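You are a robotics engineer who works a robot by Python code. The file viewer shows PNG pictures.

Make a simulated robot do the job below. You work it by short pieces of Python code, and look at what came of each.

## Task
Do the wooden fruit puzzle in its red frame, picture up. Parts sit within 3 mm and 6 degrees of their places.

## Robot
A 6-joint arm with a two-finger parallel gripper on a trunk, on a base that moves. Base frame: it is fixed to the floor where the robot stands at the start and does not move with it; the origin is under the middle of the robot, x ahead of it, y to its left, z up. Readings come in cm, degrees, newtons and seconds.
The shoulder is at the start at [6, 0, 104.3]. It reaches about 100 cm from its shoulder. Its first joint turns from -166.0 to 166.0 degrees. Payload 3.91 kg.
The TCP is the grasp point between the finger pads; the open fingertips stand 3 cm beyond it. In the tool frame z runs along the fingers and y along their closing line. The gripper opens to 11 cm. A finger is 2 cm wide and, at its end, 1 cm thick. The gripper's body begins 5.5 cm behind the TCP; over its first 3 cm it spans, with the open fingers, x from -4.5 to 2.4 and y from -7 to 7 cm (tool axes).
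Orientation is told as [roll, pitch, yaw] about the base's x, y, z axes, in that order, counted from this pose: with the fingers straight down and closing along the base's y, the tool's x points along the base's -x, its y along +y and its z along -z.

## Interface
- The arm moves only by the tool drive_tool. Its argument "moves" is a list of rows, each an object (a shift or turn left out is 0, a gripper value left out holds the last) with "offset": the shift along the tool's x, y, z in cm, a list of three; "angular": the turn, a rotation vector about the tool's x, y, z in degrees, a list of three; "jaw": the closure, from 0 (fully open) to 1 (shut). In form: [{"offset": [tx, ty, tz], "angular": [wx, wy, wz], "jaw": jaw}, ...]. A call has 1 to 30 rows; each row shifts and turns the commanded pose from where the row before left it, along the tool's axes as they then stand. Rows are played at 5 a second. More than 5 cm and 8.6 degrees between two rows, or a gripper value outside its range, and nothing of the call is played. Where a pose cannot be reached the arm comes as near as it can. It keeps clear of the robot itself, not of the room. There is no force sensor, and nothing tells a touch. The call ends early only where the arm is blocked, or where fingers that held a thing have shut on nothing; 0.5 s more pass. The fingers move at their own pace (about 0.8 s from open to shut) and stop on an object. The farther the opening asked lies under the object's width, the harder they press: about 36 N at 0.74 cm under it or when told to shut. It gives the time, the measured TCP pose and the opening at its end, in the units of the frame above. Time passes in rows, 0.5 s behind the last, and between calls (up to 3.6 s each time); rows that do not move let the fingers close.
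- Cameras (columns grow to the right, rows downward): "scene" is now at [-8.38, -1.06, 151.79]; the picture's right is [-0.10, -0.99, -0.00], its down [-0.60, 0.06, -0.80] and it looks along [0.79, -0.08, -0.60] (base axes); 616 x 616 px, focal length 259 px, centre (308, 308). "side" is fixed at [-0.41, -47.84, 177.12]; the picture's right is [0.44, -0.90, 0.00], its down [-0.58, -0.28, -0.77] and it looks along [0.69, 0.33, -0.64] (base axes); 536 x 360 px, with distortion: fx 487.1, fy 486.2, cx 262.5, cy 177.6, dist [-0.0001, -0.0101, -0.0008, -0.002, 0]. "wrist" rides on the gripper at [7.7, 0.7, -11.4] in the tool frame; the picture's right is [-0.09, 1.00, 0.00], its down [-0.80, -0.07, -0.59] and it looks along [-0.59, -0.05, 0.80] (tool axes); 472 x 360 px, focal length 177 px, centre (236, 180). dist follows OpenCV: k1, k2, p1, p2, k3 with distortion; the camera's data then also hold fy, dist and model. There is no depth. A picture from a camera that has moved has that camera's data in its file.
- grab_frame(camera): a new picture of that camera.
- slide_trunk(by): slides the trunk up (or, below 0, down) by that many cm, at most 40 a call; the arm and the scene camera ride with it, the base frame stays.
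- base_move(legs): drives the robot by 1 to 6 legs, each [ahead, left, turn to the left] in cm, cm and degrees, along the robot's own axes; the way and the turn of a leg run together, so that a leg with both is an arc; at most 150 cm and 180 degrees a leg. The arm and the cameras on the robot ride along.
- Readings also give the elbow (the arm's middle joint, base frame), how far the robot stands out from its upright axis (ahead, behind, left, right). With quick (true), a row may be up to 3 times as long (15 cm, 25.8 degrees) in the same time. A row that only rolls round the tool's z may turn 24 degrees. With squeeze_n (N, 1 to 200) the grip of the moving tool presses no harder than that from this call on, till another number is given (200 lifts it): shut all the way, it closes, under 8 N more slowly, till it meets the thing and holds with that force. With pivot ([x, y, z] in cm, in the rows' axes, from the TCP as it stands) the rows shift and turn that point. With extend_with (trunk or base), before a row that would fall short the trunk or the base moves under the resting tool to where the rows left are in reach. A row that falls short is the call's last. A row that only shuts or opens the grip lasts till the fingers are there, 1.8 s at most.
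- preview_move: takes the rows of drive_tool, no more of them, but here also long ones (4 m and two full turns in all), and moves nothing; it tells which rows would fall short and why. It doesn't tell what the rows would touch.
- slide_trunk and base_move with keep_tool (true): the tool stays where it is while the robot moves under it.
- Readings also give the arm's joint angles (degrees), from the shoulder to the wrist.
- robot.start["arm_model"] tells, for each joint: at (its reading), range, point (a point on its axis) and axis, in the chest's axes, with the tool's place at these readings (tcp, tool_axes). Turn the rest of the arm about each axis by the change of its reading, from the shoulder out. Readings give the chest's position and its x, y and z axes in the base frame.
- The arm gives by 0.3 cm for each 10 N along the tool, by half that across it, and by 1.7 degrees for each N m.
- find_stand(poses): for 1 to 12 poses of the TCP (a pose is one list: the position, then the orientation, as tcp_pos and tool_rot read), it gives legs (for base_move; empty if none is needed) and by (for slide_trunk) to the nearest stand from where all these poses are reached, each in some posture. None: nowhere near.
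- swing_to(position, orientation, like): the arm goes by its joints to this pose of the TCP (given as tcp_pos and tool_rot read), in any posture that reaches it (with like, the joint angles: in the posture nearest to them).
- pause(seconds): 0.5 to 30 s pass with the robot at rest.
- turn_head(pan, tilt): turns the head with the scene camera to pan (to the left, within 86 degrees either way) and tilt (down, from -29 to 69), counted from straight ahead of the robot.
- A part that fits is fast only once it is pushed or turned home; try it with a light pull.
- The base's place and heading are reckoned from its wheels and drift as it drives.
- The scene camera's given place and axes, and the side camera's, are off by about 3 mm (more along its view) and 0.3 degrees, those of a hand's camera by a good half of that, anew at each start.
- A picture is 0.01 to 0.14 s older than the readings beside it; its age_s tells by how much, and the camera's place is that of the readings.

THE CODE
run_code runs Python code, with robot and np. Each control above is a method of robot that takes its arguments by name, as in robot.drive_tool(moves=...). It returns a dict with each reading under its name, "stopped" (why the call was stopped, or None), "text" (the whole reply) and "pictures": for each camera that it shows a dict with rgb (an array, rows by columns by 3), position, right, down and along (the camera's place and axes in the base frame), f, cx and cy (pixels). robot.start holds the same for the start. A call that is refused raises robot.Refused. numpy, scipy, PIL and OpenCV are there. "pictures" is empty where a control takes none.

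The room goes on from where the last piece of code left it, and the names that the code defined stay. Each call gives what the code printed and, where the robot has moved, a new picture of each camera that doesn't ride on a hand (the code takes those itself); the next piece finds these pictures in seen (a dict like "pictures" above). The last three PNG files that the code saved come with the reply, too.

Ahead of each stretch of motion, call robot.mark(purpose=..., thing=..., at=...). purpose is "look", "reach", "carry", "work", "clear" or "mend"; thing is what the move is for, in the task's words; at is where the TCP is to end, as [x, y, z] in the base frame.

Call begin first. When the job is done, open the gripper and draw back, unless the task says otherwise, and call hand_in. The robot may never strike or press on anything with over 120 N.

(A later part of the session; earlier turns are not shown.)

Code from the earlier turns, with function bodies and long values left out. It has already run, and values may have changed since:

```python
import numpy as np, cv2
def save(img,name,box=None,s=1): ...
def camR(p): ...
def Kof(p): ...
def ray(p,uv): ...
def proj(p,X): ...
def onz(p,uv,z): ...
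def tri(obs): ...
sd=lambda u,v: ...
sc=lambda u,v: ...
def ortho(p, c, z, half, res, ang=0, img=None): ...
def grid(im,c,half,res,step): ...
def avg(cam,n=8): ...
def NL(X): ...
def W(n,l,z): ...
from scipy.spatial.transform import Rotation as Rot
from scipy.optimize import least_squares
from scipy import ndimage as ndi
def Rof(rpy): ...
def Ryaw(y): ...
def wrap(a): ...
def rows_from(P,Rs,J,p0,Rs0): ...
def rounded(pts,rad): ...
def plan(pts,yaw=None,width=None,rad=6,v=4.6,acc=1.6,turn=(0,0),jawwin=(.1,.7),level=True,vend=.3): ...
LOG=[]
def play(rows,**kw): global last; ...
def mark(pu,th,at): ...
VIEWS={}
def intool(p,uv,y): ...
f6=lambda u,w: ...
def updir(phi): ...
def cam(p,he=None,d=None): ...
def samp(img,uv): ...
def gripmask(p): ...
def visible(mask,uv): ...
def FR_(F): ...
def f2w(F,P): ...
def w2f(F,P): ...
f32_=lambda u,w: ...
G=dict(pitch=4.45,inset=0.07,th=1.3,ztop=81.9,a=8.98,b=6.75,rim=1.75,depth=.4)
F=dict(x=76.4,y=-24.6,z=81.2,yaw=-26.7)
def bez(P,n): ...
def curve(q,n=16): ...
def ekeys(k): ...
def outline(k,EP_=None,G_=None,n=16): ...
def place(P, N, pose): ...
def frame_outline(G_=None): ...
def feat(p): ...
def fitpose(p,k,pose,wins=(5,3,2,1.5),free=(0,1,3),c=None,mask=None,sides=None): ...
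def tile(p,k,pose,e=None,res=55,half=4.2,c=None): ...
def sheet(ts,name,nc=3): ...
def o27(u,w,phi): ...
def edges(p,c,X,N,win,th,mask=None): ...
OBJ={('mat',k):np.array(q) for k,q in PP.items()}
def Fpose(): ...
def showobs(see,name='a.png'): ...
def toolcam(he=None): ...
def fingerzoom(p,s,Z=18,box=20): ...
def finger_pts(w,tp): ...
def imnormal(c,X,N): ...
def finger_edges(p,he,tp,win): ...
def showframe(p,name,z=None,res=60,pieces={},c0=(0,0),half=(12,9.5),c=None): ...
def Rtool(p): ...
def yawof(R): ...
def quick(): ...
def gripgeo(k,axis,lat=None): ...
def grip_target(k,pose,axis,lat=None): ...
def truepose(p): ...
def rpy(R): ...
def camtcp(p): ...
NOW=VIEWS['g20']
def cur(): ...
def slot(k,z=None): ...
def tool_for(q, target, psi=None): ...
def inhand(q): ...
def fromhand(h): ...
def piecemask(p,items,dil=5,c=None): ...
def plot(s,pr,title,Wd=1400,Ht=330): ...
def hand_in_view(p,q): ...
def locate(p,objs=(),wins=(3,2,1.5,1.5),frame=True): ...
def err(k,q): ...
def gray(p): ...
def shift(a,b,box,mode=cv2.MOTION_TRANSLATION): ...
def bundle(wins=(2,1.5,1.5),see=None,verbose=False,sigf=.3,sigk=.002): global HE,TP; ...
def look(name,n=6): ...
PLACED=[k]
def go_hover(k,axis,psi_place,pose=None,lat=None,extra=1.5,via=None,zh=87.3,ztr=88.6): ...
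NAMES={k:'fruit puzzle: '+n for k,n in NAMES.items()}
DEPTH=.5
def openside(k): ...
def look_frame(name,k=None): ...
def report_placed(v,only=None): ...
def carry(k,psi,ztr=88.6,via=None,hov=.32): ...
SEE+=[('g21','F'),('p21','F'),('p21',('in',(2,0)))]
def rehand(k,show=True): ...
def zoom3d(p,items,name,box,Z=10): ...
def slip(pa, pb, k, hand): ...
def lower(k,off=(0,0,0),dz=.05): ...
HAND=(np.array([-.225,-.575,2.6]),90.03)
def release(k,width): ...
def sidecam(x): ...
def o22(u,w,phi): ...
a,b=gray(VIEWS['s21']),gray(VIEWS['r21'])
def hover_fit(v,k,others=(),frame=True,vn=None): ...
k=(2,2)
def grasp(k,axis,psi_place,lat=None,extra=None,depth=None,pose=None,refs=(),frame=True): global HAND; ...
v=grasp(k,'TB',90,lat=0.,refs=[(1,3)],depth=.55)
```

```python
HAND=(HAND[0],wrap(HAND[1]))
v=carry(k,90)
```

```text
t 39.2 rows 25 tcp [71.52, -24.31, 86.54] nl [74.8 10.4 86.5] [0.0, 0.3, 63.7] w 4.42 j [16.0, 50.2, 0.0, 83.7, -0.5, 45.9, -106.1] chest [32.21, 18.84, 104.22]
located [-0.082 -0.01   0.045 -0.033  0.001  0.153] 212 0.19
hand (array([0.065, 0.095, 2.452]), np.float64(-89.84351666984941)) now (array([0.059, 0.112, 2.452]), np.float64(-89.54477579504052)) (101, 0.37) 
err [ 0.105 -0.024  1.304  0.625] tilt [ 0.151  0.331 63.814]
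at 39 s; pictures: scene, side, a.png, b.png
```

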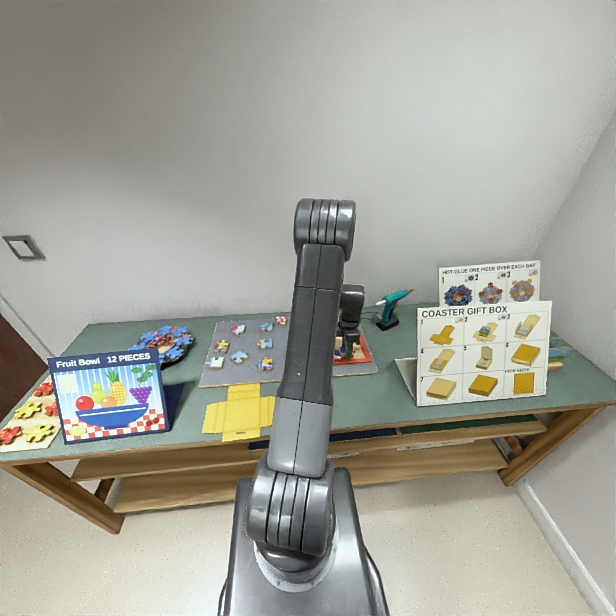

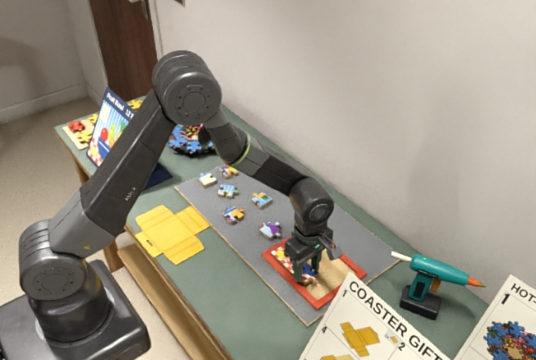

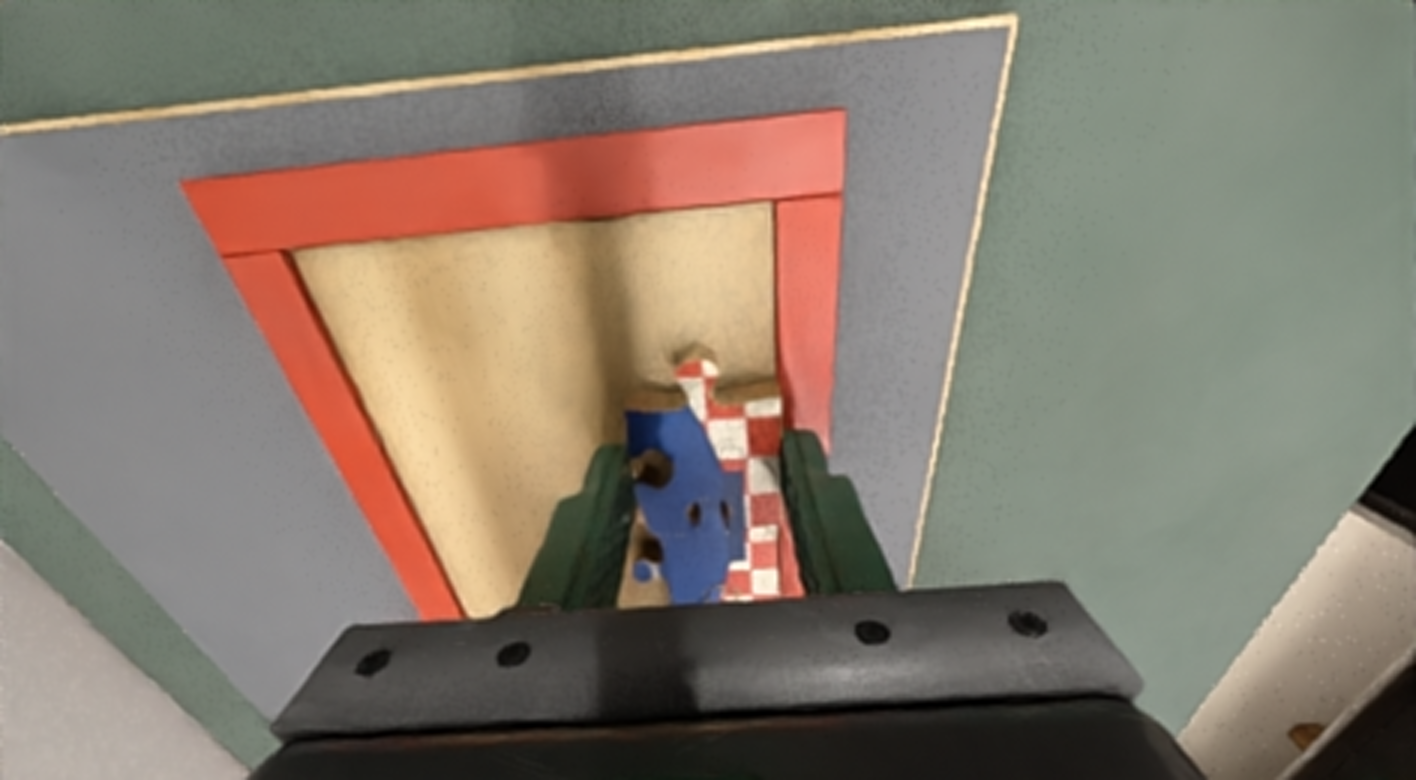

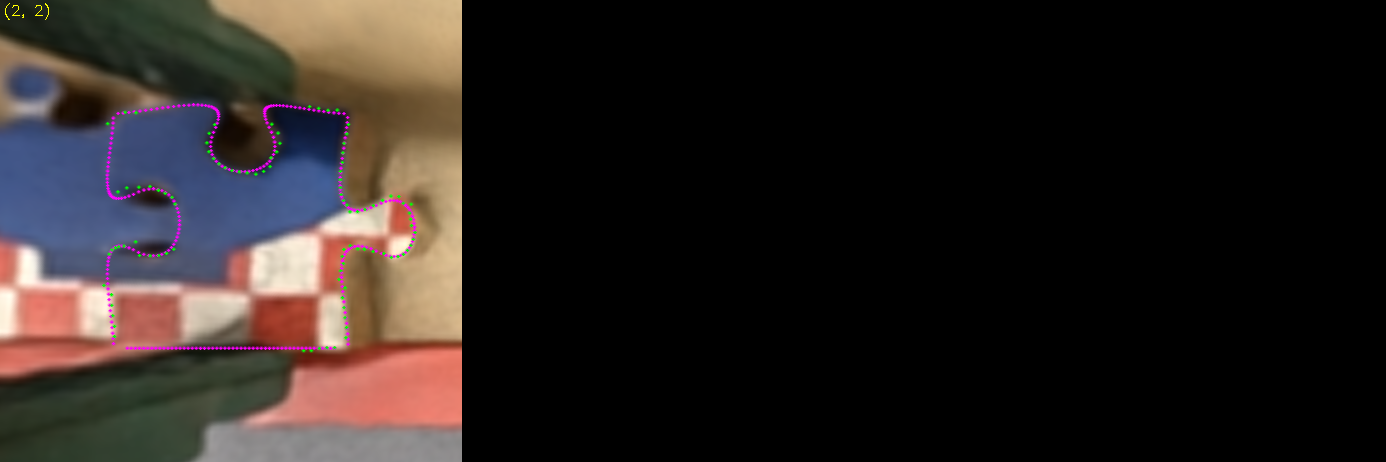

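```python
def poly_of(k,shrink=0):
    P,N,Sd=outline(k); P=P-N*shrink
    return np.vstack([P[Sd==0],P[Sd==1][::-1],P[Sd==2][::-1],P[Sd==3]])
TR=20; TH=3.6
def tmask(k,er=.2):
    m=np.zeros((int(2*TH*TR),)*2,np.uint8); Pl=poly_of(k); cv2.fillPoly(m,[np.round(np.c_[(Pl[:,0]+TH)*TR-.5,(TH-Pl[:,1])*TR-.5]).astype(np.int32)],1)
    return ndi.distance_transform_edt(m)>er*TR
_u,_w=np.meshgrid((np.arange(int(2*TH*TR))+.5)/TR-TH,TH-(np.arange(int(2*TH*TR))+.5)/TR); TG=np.c_[_u.ravel(),_w.ravel()]
def tex(p,pose,c=None,mask=None):
    c=c or cam(p,d=p.get('d')); uv=proj(c,place(TG,TG,pose)[0]).reshape(*_u.shape,2)
    if 'sp' not in p: p['sp']=[ndi.spline_filter(np.log(p['f32'][...,i].astype(float)+20)) for i in range(3)]
    im=np.stack([ndi.map_coordinates(b,[uv[...,1],uv[...,0]],prefilter=False,mode='nearest') for b in p['sp']],2)
    return im,(None if mask is None else visible(mask,uv))
def band(im,m):
    mf=m.astype(float); g=lambda s:cv2.GaussianBlur(im*mf[...,None],(0,0),s)/(cv2.GaussianBlur(mf,(0,0),s)[...,None]+1e-6)
    return (g(1.3)-g(4))[m]
REF={}
def setref(k,p,pose):
    im,vis=tex(p,pose,mask=gripmask(p)); REF[k]=(im,vis&tmask(k))
def texfit(p,k,pose,free=(0,1,3),mask=None):
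    pose=np.array(pose,float); free=list(free); c=cam(p,d=p.get('d'))
    m=REF[k][1]&tex(p,pose,c,gripmask(p)|p.get('xmask',False) if mask is None else mask)[1]
    if m.sum()<900: return None,0,0
    a=band(REF[k][0],m); sa=a.std()
    def f(x):
        q=pose.copy(); q[free]+=x; b=band(tex(p,q,c)[0],m); return (b*sa/b.std()-a).ravel()
    def jac(x): r=f(x); return np.array([(f(x+np.eye(len(x))[i]*2e-3)-r)/2e-3 for i in range(len(x))]).T
    s=least_squares(f,np.zeros(len(free)),jac=jac,loss='soft_l1',f_scale=.5*sa,x_scale=[.05 if i<3 else 1 for i in free],max_nfev=15); pose[free]+=s.x
    return pose,int(m.sum()),round(float(1-np.mean(s.fun**2)/2/sa**2),2)
setref((2,0),VIEWS['r21'],fitpose(VIEWS['r21'],(2,0),OBJ[('in',(2,0))],wins=(2,1.5))[0]) if False else None
SEE+=[('p22','F'),('r21','F')]; bundle((2,1.5,1.2))
r21=VIEWS['r21']
for j in PLACED:
    q=fitpose(r21,j,slot(j),wins=(2,1.5,1.2))[0]; q[3]=F['yaw']; OBJ[('in',j)]=q; setref(j,r21,q); print(j,err(j,q))
def report_tex(v):
    out={}
    for j in PLACED:
        if j not in REF: continue
        q0=OBJ[('in',j)].copy(); q0[2]=G['zin']; q,n_,cc=texfit(v,j,q0)
        if q is not None: print(' print of',j,err(j,q),n_,cc); out[j]=q
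    return out
for vn in('r20','p21','p22'): print(vn); report_tex(VIEWS[vn])
locate(VIEWS['g22'],[('mat',(1,3))]); HAND=rehand(k); print('held',err(k,fromhand(HAND)),v['d'])
showframe(v,'a.png',z=G['zin'],res=110,c0=(0,-4.4),half=(6,3.5)); showframe(v,'b.png',z=fromhand(HAND)[2],res=110,c0=(0,-4.4),half=(6,3.5))
```

```text
HE [ 0.145  0.097 -0.098  0.124 -0.053  0.033  0.005  0.   ] TP [0.07  0.966]
G ['pitch', 'inset', 'th', 'ztop', 'a', 'b', 'rim', 'eb', 'zin'] [ 4.375  0.053  1.134 82.205  8.814  6.65   1.674  0.364 82.762] +- [0.012 0.004 0.015 0.046 0.017 0.012 0.005 0.067 0.048]
F [ 76.327 -24.178  81.984 -26.403] [0.021 0.022 0.043 0.079] {0: array([ 0.042, -0.089, -0.298])}
worst []
(2, 0) [-0.041  0.022  0.     0.   ]
(2, 1) [-0.015  0.021  0.     0.   ]
r20
 print of (2, 0) [-0.064  0.025  0.     0.13 ] 6268 0.94
 print of (2, 1) [ 0.063  0.01   0.    -3.024] 5855 0.03
p21
 print of (2, 0) [-0.031  0.041  0.     0.179] 6051 0.97
p22
 print of (2, 1) [-0.144  0.01   0.    -0.414] 3342 0.92
located [-0.053  0.087  0.021 -0.036 -0.009 -0.001] 191 0.25
at grasp (array([0.07 , 0.099, 2.448]), np.float64(-89.86490366283653)) now (array([0.064, 0.118, 2.448]), np.float64(-89.55874587176754))
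held [ 0.114 -0.025  1.312  0.446] [-0.06  -0.003  0.034 -0.036  0.012  0.095]
at 39 s; pictures: a.png, b.png
```

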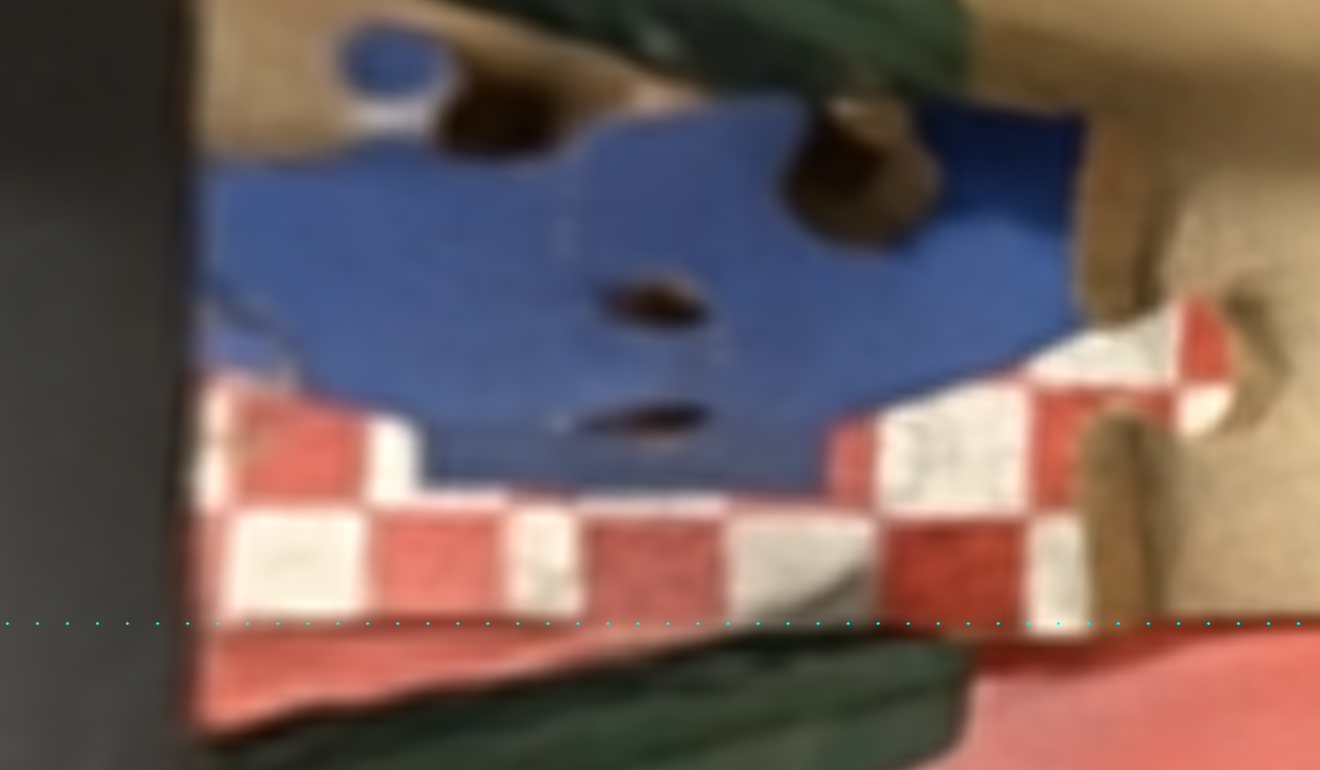

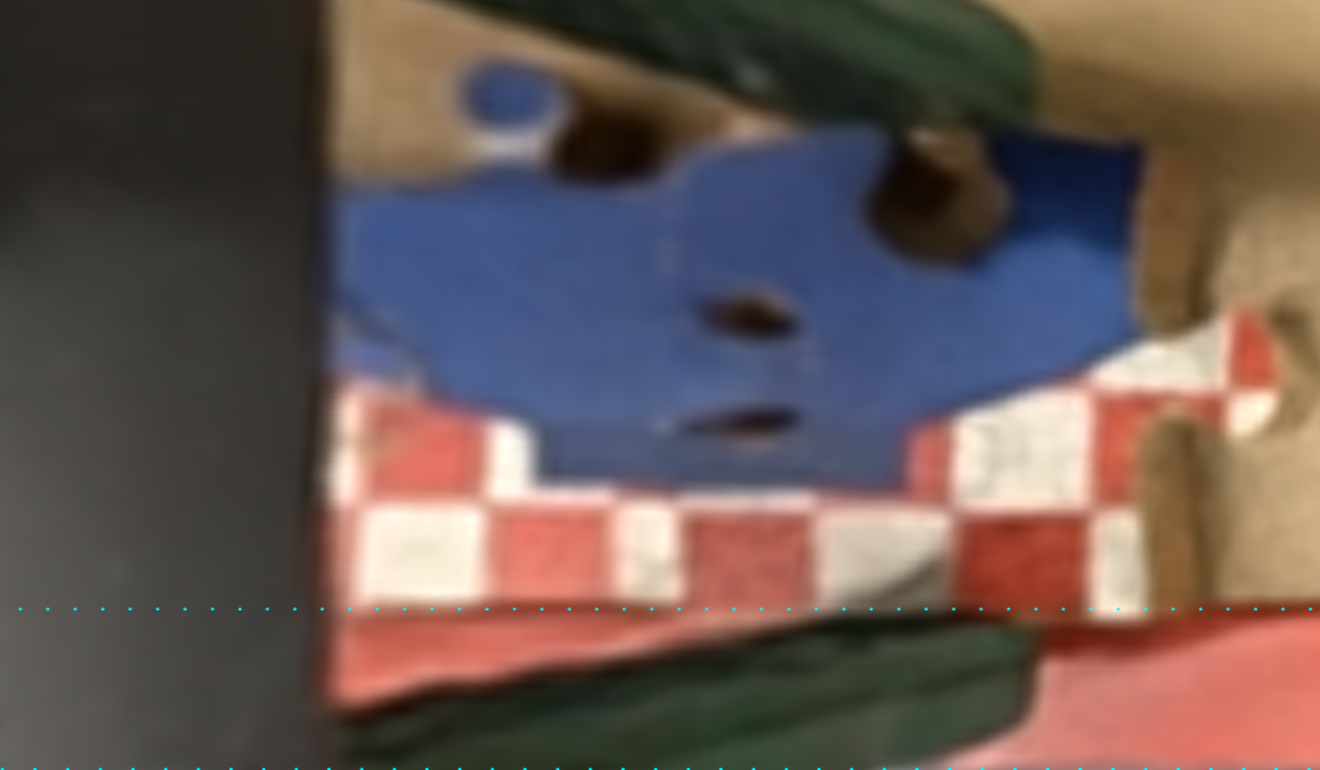

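```python
def lower(k,off=(0,0,0),dz=.05,name=None):
    tg=slot(k,G['zin']+dz); tg[:3]+=FR_(F)@np.array([off[0],off[1],0]); tg[3]+=off[2]
    T,Y=tool_for(fromhand(HAND),tg); p0,R,y0=cur(); print('move',T-p0,Y-y0,'tips above rim',T[2]-3-F['z'],'above tops',T[2]-3-G['zin'])
    H=p0[2]-T[2]; dn=[.03,.08,.17,.3,.47]
    n=max(1,int(np.ceil((H-dn[-1])/.3))); dn+=list(np.linspace(dn[-1],H,n+1)[1:])
    Rn=Rot.from_euler('z',Y-y0,degrees=True).as_matrix()@R
    rows=rows_from([np.r_[T[:2],p0[2]-d] for d in dn],[Rn]*len(dn),[None]*len(dn),p0,R)
    pv=NOW; play(rows)
    v=look_frame(name or 's%d%d'%k,k); print('aim miss',FR_(F).T@(cur()[0]-T),'slip px',slip(pv,v,k,HAND),'err',err(k,fromhand(HAND)))
    v['tex']=report_tex(v)
    save(v['rgb'],'a.png',(110,30,350,210),4.5); showframe(v,'b.png',z=G['zin'],res=80,c0=w2f(F,slot(k)[:3])[:2],half=(7,5)); return v
HAND=(HAND[0],-89.9)
v=lower(k,(-.09,.012,0),dz=.1)
```

```text
move [ 0.124  0.166 -1.212] -0.25831048816993984 tips above rim 0.32548527829429474 above tops -0.45230060713637954
t 41.1 rows 8 tcp [71.6, -24.01, 85.38] nl [74.8 10.7 85.4] [-0.1, 0.3, 63.7] w 4.42 j [15.7, 51.2, 0.0, 83.9, -0.6, 44.6, -105.7] chest [32.21, 18.84, 104.22]
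located [-0.012 -0.05  -0.061  0.079 -0.012  0.05 ] 208 0.2
aim miss [-0.025  0.024  0.199] slip px [ 0.013  0.038 -0.063  0.025 -0.058  0.073] err [-0.113  0.043  0.298  0.205]
 print of (2, 1) [-0.12   0.009  0.     0.163] 3247 0.94
at 41 s; pictures: scene, side, a.png, b.png
```

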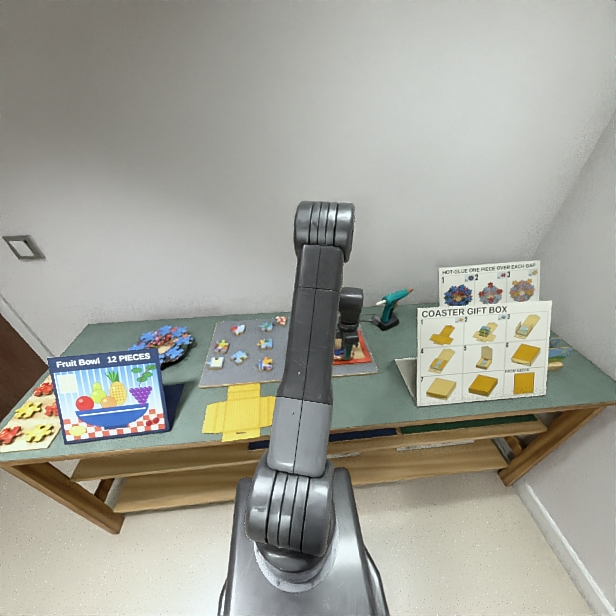

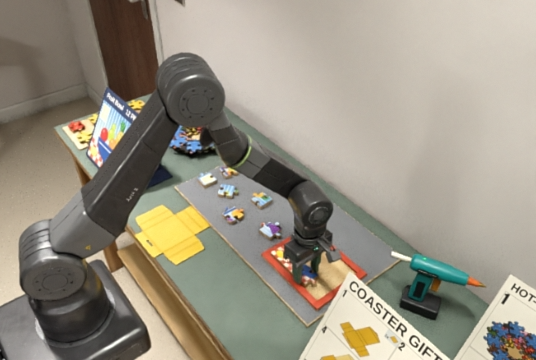

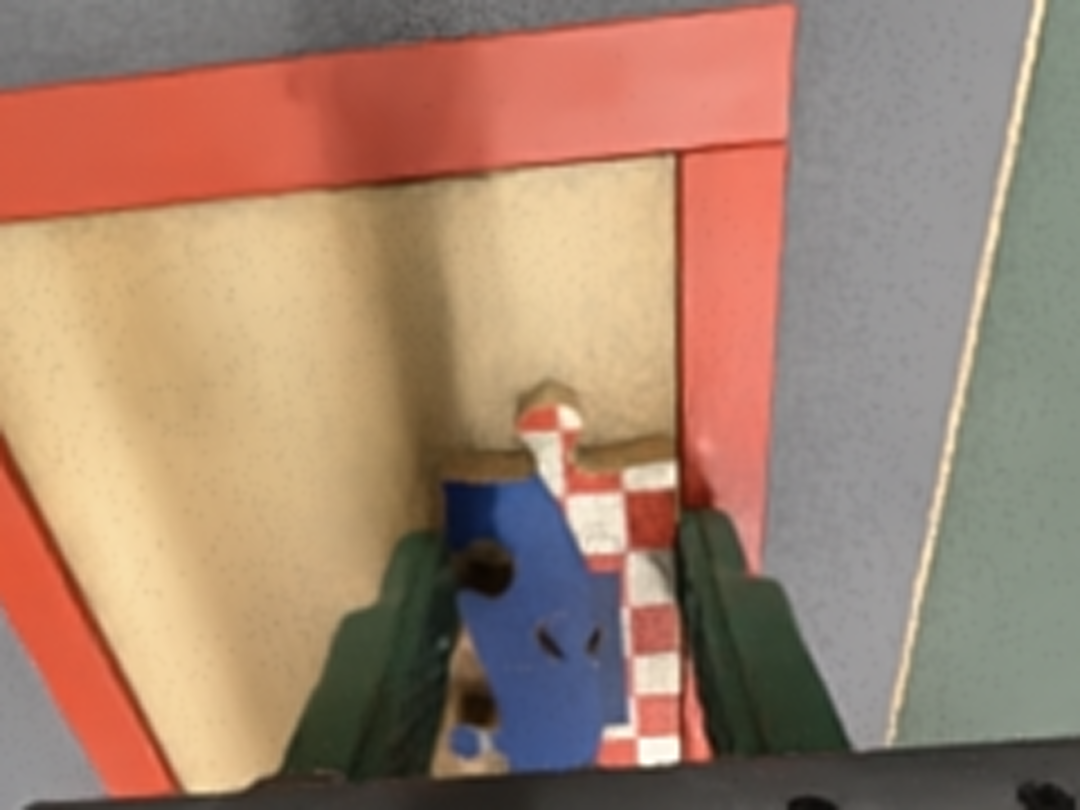

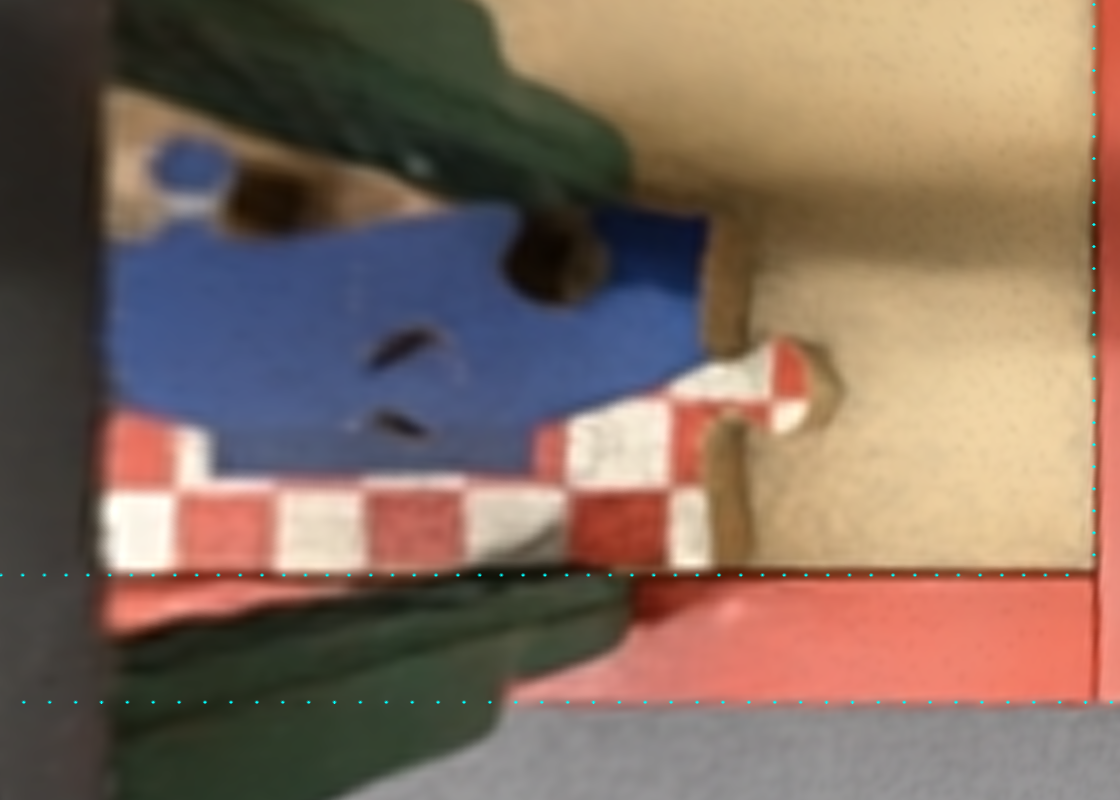

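```python
def release(k,width,down=0):
    pv=NOW; q=fromhand(HAND)
    rows=[{'jaw':1-width/11}]
    if down>.03: rows=[{'offset':[0,0,float(down)]}]+rows
    else: mark('clear',NAMES[k],cur()[0]+[0,0,3])
    play(rows)
    q[2]=G['zin']; OBJ[('in',k)]=q; PLACED.append(k)
    v=look_frame('r%d%d'%k); print('settle px',slip(pv,v,k,HAND),'hand moved',FR_(F).T@(cur()[0]-truepose(pv)[0]),'hand err',err(k,fromhand(HAND)))
    out,ts=report_placed(v,[k]); v['placed']=out; v['tex']=report_tex(v)
    save(v['rgb'],'a.png',(0,0,472,260),2.5)
    showframe(v,'b.png',z=G['zin'],res=80,c0=w2f(F,slot(k)[:3])[:2],half=(8,6)); return v
v=release(k,6.9,.12)
```

```text
t 42.1 rows 2 tcp [71.62, -24.01, 85.33] nl [74.8 10.7 85.3] [0.0, -0.1, 63.7] w 6.94 j [15.9, 51.5, 0.0, 83.5, 0.2, 44.9, -106.5] chest [32.2, 18.84, 104.22]
located [ 0.202  0.062 -0.012  0.032 -0.085  0.022] 208 0.19
settle px [ 1.079 -1.794 -0.258 -0.025  0.059  0.07 ] hand moved [ 0.033  0.073 -0.165] hand err [-0.104  0.119  0.133  0.209]
 placed (2, 2) [0.004 0.031 0.    0.353] (163, 0.32)
 print of (2, 1) [-0.116  0.004  0.     0.303] 3944 0.95
at 42 s; pictures: scene, side, a.png, b.png
```

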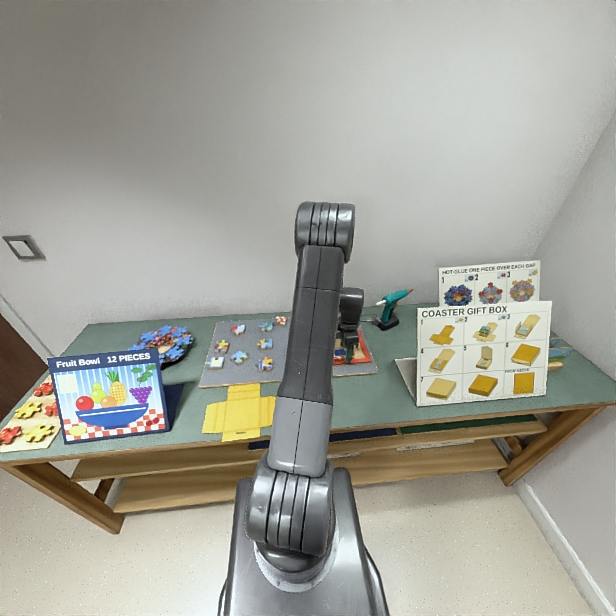

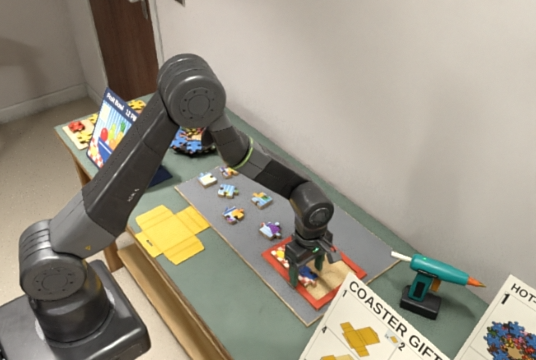

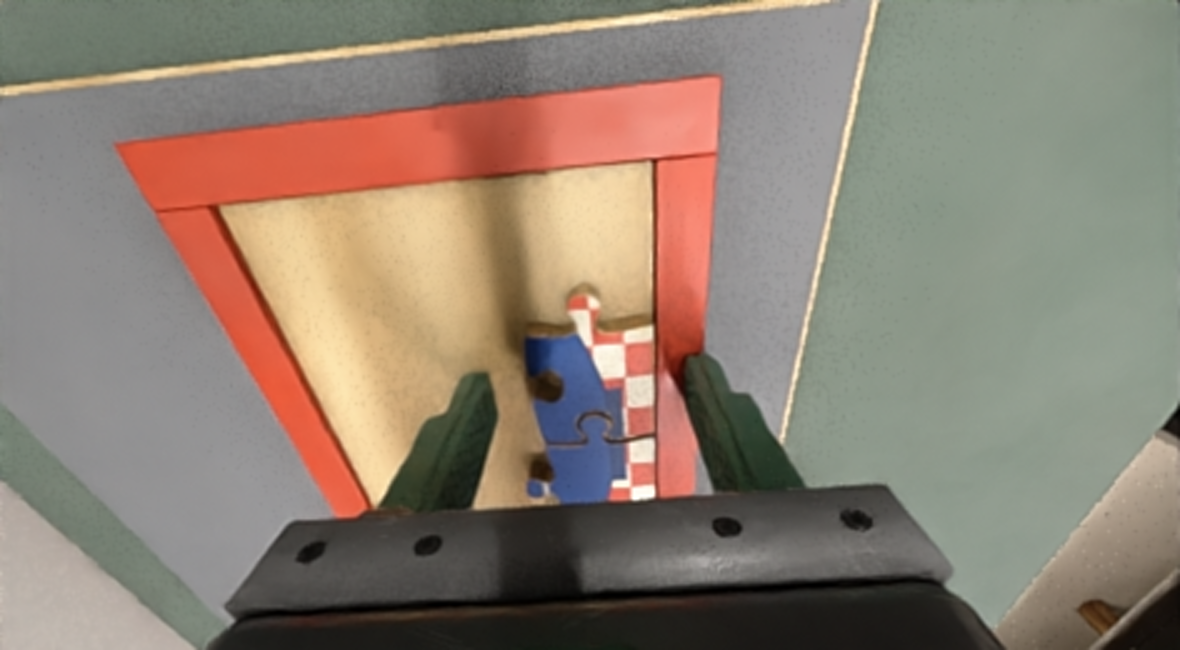

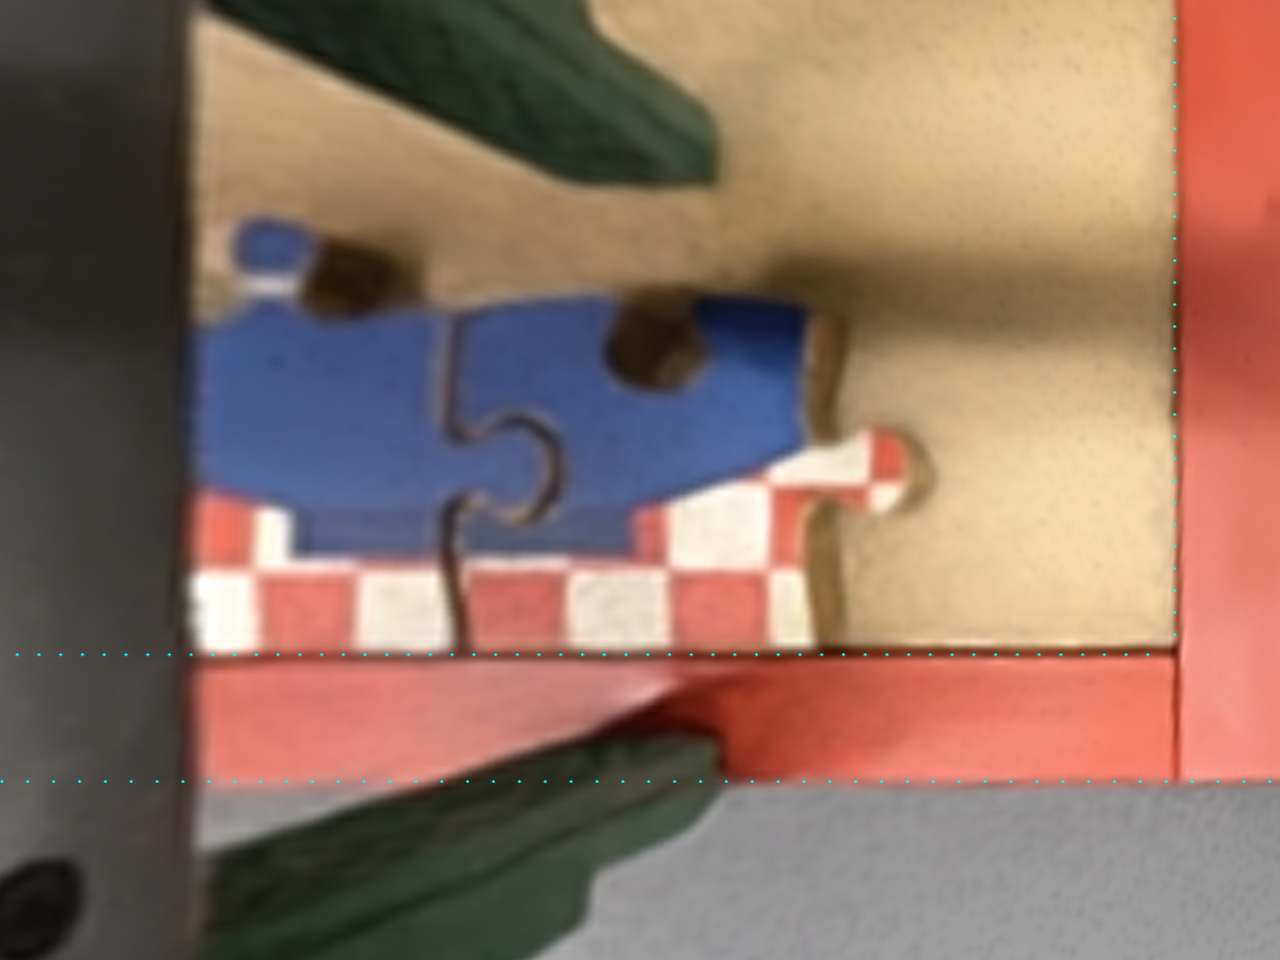

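```python
q=v['placed'][k]; OBJ[('in',k)]=q; setref(k,v,q)
k=(0,2)
v=go_hover(k,'TB',90)
hover_fit(v,k,[(0,3),(1,0),(1,3)])
```

```text
t 45.3 rows 14 tcp [92.22, -1.64, 87.08] nl [83.1 40.  87.1] [-0.2, 0.0, -21.8] w 6.94 j [-15.1, 53.7, 0.0, 74.2, -0.2, 52.1, 10.2] chest [32.17, 18.99, 104.01]
located [-0.053 -0.02   0.026 -0.077  0.01  -0.085] 122 0.12
(0, 2) [-0.025  0.113  0.     0.544] (165, 0.35)
(0, 3) [0. 0. 0. 0.] None
(1, 0) [0. 0. 0. 0.] None
(1, 3) [-0.081  0.048  0.     0.038] (165, 0.38)
HE [ 0.142  0.093 -0.092  0.117 -0.06   0.022 -0.137  0.   ] TP [0.072 0.967]
G ['pitch', 'inset', 'th', 'ztop', 'a', 'b', 'rim', 'eb', 'zin'] [ 4.38   0.052  1.137 82.196  8.829  6.661  1.676  0.361 82.742] +- [0.01  0.003 0.014 0.042 0.015 0.011 0.004 0.061 0.046]
F [ 76.331 -24.177  81.968 -26.396] [0.021 0.022 0.041 0.074] {0: array([ 0.031, -0.093, -0.276])}
worst []
d [ 0.003 -0.093 -0.04  -0.042 -0.002 -0.139]
at 45 s; pictures: scene, side, a.png, b.png
```

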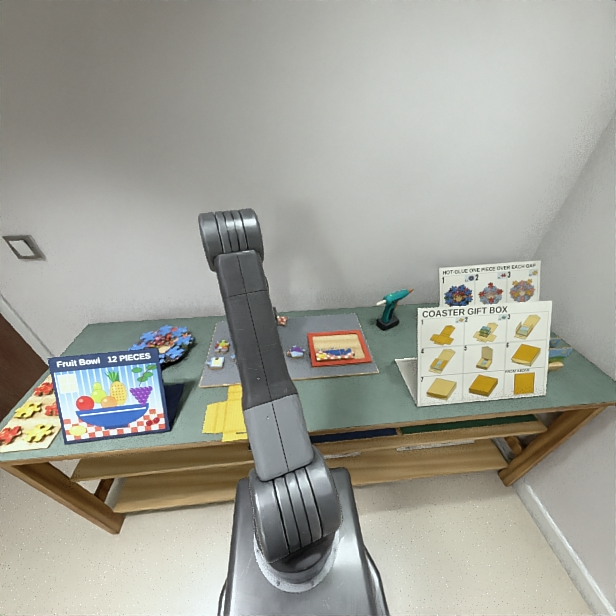

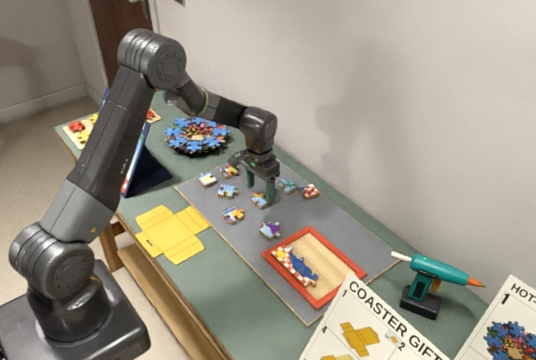

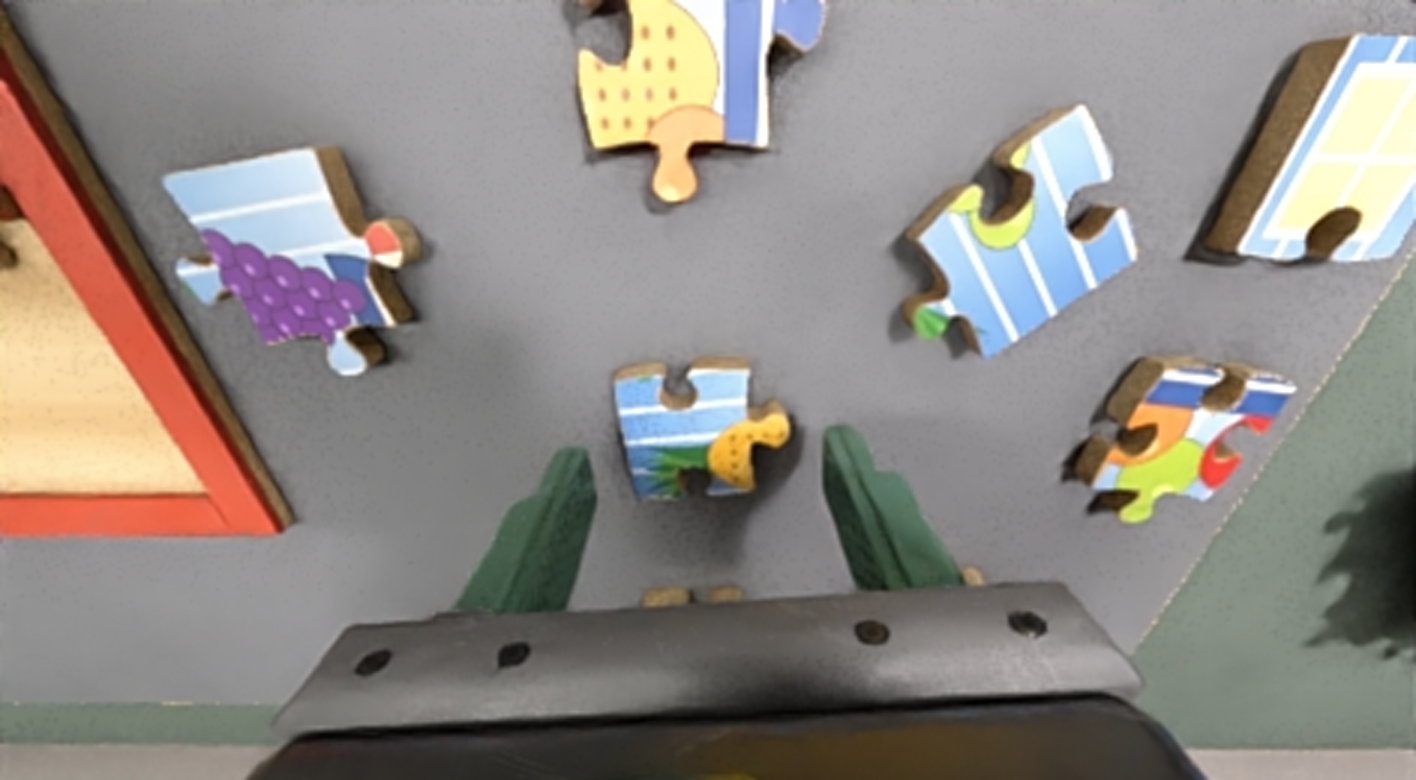

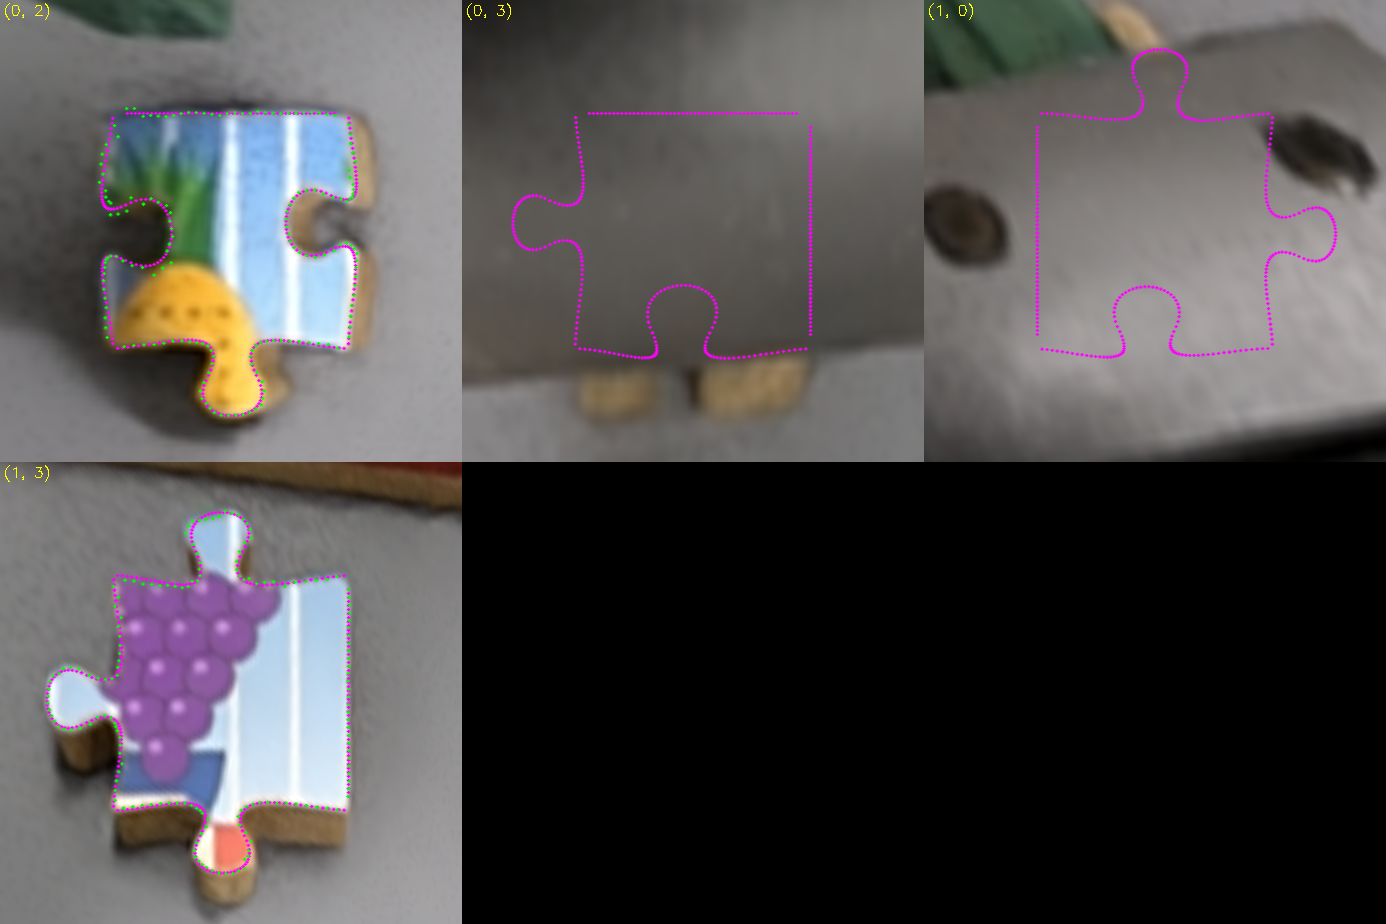

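```python
SEE=[s for s in SEE if s not in[('h02',('mat',(0,3))),('h02',('mat',(1,0)))]]
for j in [(0,1),(1,1),(0,0),(1,2)]:
    q,st,e=fitpose(v,j,np.r_[OBJ[('mat',j)][:2],G['ztop'],OBJ[('mat',j)][3]],wins=(4,3,2,1.5)); print(j,q-OBJ[('mat',j)],st); OBJ[('mat',j)]=q; SEE.append(('h02',('mat',j)))
bundle((3,3,2,1.5,1.5))
v=grasp(k,'TB',90,refs=[(1,3),(0,1),(1,2)],depth=.55)
showobs([('h02',('mat',j)) for j in [(0,1),(1,1),(0,0),(1,2)]],'c.png')
```

```text
(0, 1) [ 0.    -0.055  0.093  0.558] (153, 0.74)
(1, 1) [-0.063  0.022  0.093  0.073] (184, 0.74)
(0, 0) [ 0.012  0.087  0.093 -2.254] (85, 0.43)
(1, 2) [ 0.033  0.001  0.093 -0.279] (89, 0.65)
HE [ 0.14   0.105 -0.092  0.157 -0.055  0.033 -0.14   0.   ] TP [0.07  0.968]
G ['pitch', 'inset', 'th', 'ztop', 'a', 'b', 'rim', 'eb', 'zin'] [ 4.397  0.056  1.142 82.193  8.831  6.66   1.675  0.416 82.743] +- [0.009 0.003 0.012 0.042 0.015 0.011 0.004 0.057 0.046]
F [ 76.33  -24.181  81.978 -26.407] [0.021 0.022 0.041 0.074] {0: array([ 0.03 , -0.09 , -0.254])}
worst []
correction [-0.114  0.001 -2.344] 0.41269887632066116 width 5.474568567376567 geo [ 0.041 -0.595]
t 48.2 rows 5 tcp [91.9, -1.71, 84.67] nl [82.9 39.8 84.7] [0.1, 0.1, -21.1] w 5.42 j [-15.0, 55.9, 0.0, 74.6, 0.1, 49.5, 9.3] chest [32.16, 19.0, 104.02]
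located [ 0.114 -0.03  -0.076 -0.138 -0.048  0.007] 510 0.25
aim miss [-0.064 -0.009  0.039]
in hand (array([-0.105, -0.6  ,  2.489]), np.float64(-90.2477902048797)) (125, 0.31) moved [-0.004 -0.037  0.    -0.092]
at 48 s; pictures: scene, side, a.png, b.png, c.png
```

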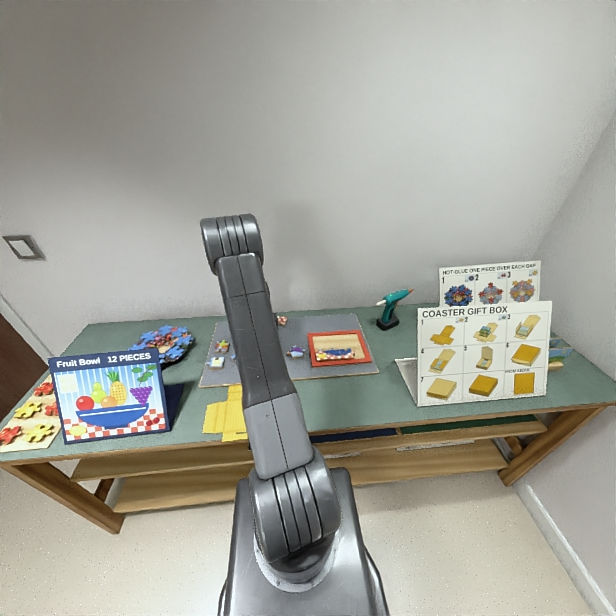

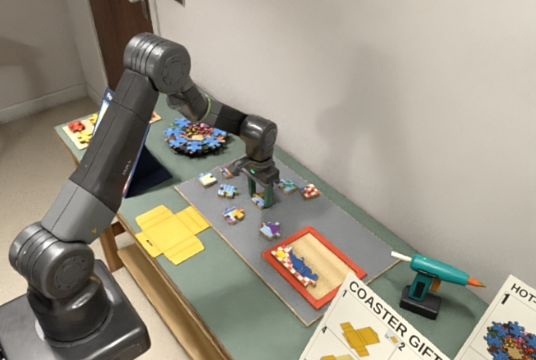

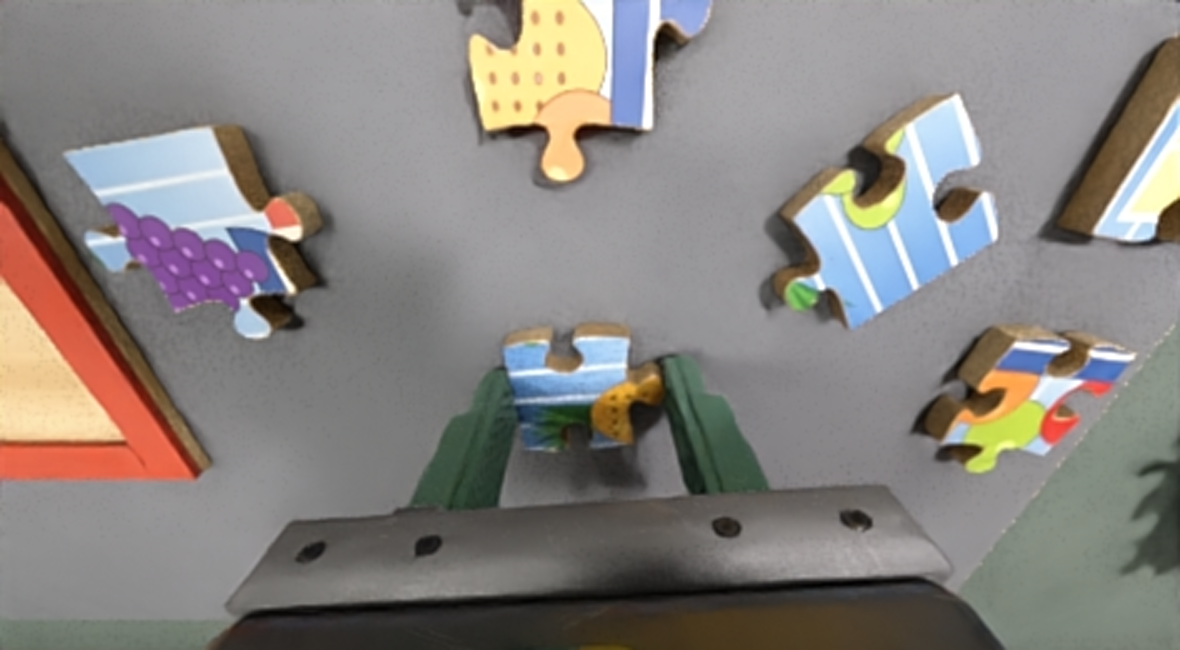

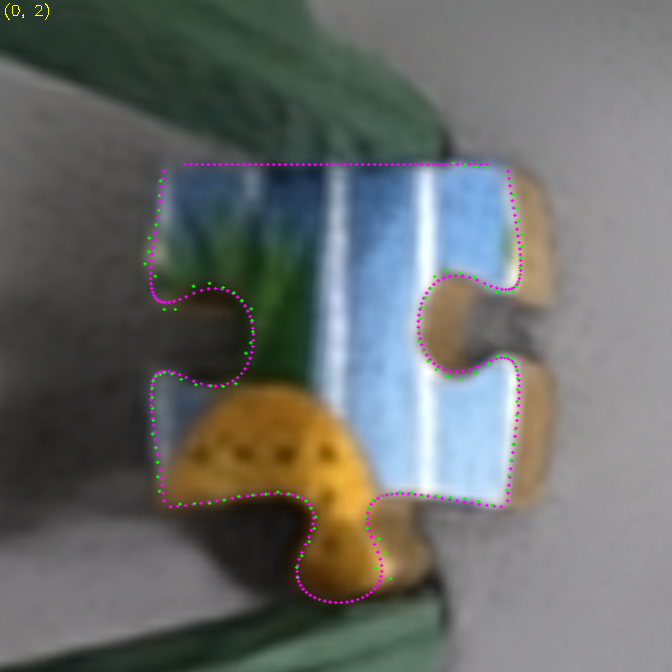

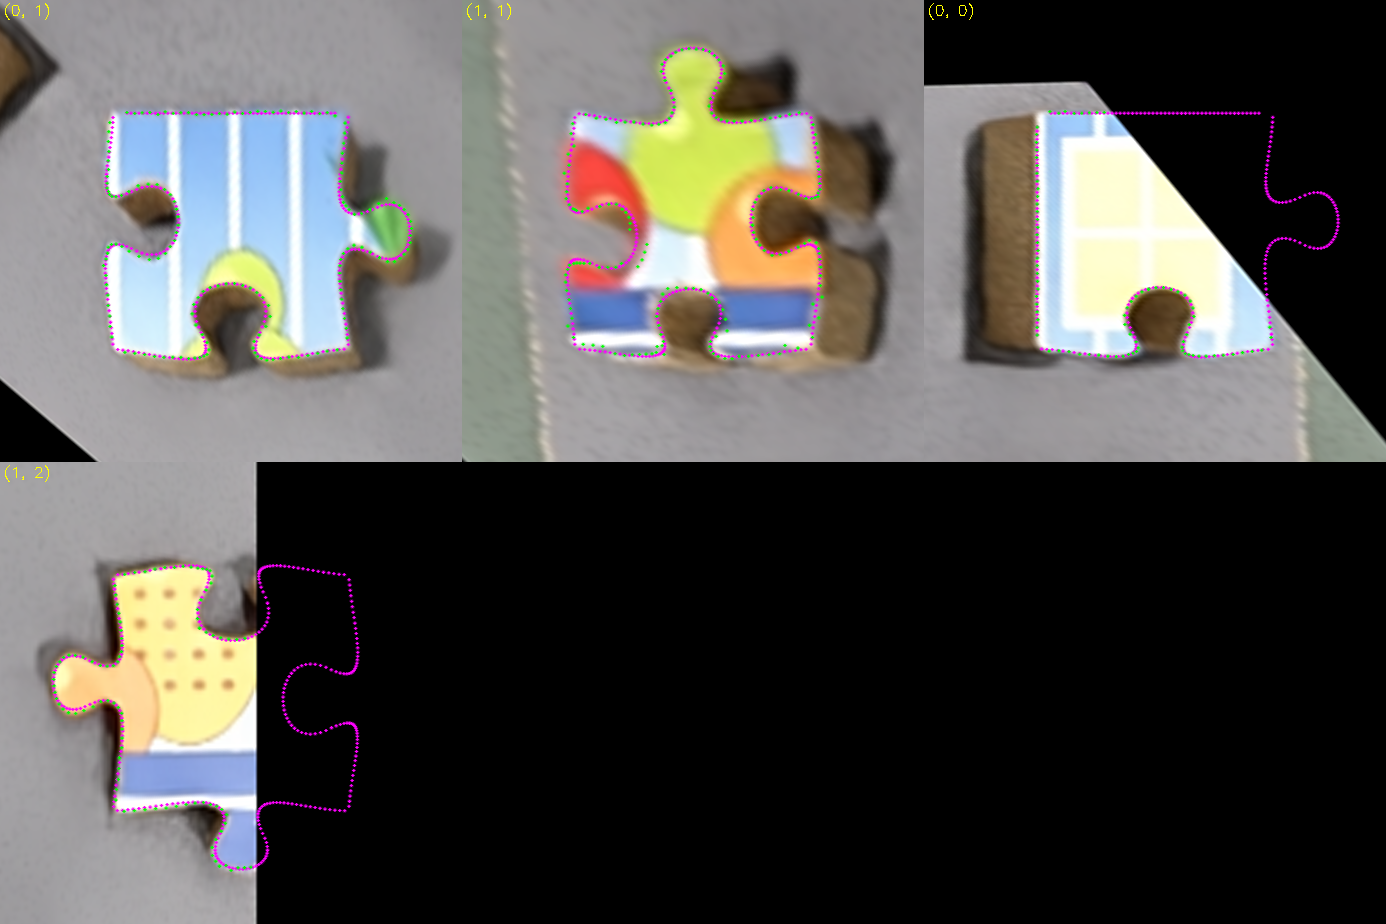

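```python
def carry(k,psi,ztr=88.6,via=None,hov=.4):
    global HAND
    HAND=(HAND[0],wrap(HAND[1]))
    q=fromhand(HAND); T,Y=tool_for(q,slot(k,G['zin']+G['th']+hov),psi); p0=cur()[0]
    pts=[np.r_[p0[:2],ztr]]+(via or [])+[np.r_[T[:2],ztr],T]
    rows=plan(pts,yaw=Y,rad=[1.8]+[8]*(len(pts)-3)+[2.5],turn=(1.5,.4),v=4.2,acc=1.2,level=False,vend=.15)
    pv=robot.preview_move(moves=rows[:30])['text']
    if 'every row is in reach' not in pv: print(pv); return None
    mark('carry',NAMES[k],T-[0,0,G['th']+hov]); g=NOW; play(rows)
    v=look_frame('p%d%d'%k,k)
    qq,st,e=fitpose(v,k,fromhand(HAND),wins=(2,1.5,1.5)); print('hand',HAND,'now',inhand(qq),st,'slip',slip(g,v,k,HAND),'\nerr',err(k,qq),'tilt',rpy(cur()[1])); v['hand']=inhand(qq)
    v['tex']=report_tex(v)
    save(v['rgb'],'a.png',(0,0,472,260),2.5); save(tile(v,k,qq,e,80),'b.png'); return v
v=carry(k,90)
```

```text
t 51.5 rows 14 tcp [78.65, -27.98, 86.92] nl [82.8 10.3 86.9] [0.1, 0.1, 63.7] w 5.42 j [14.0, 56.6, 0.0, 68.1, -0.2, 55.3, -104.4] chest [32.24, 18.99, 104.18]
located [-0.002 -0.1   -0.085 -0.026 -0.01   0.041] 190 0.14
hand (array([-0.105, -0.6  ,  2.489]), np.float64(-90.2477902048797)) now (array([-0.138, -0.59 ,  2.489]), np.float64(-89.81078653196008)) (129, 0.43) slip [ 0.09  -0.064 -0.08  -0.027  0.106  0.022] 
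err [ 0.035 -0.051  1.686  0.235] tilt [ 0.117  0.045 63.639]
 print of (2, 1) [-0.105  0.013  0.     0.31 ] 3422 0.93
 print of (2, 2) [-0.002  0.026  0.     0.441] 5239 0.95
at 51 s; pictures: scene, side, a.png, b.png
```

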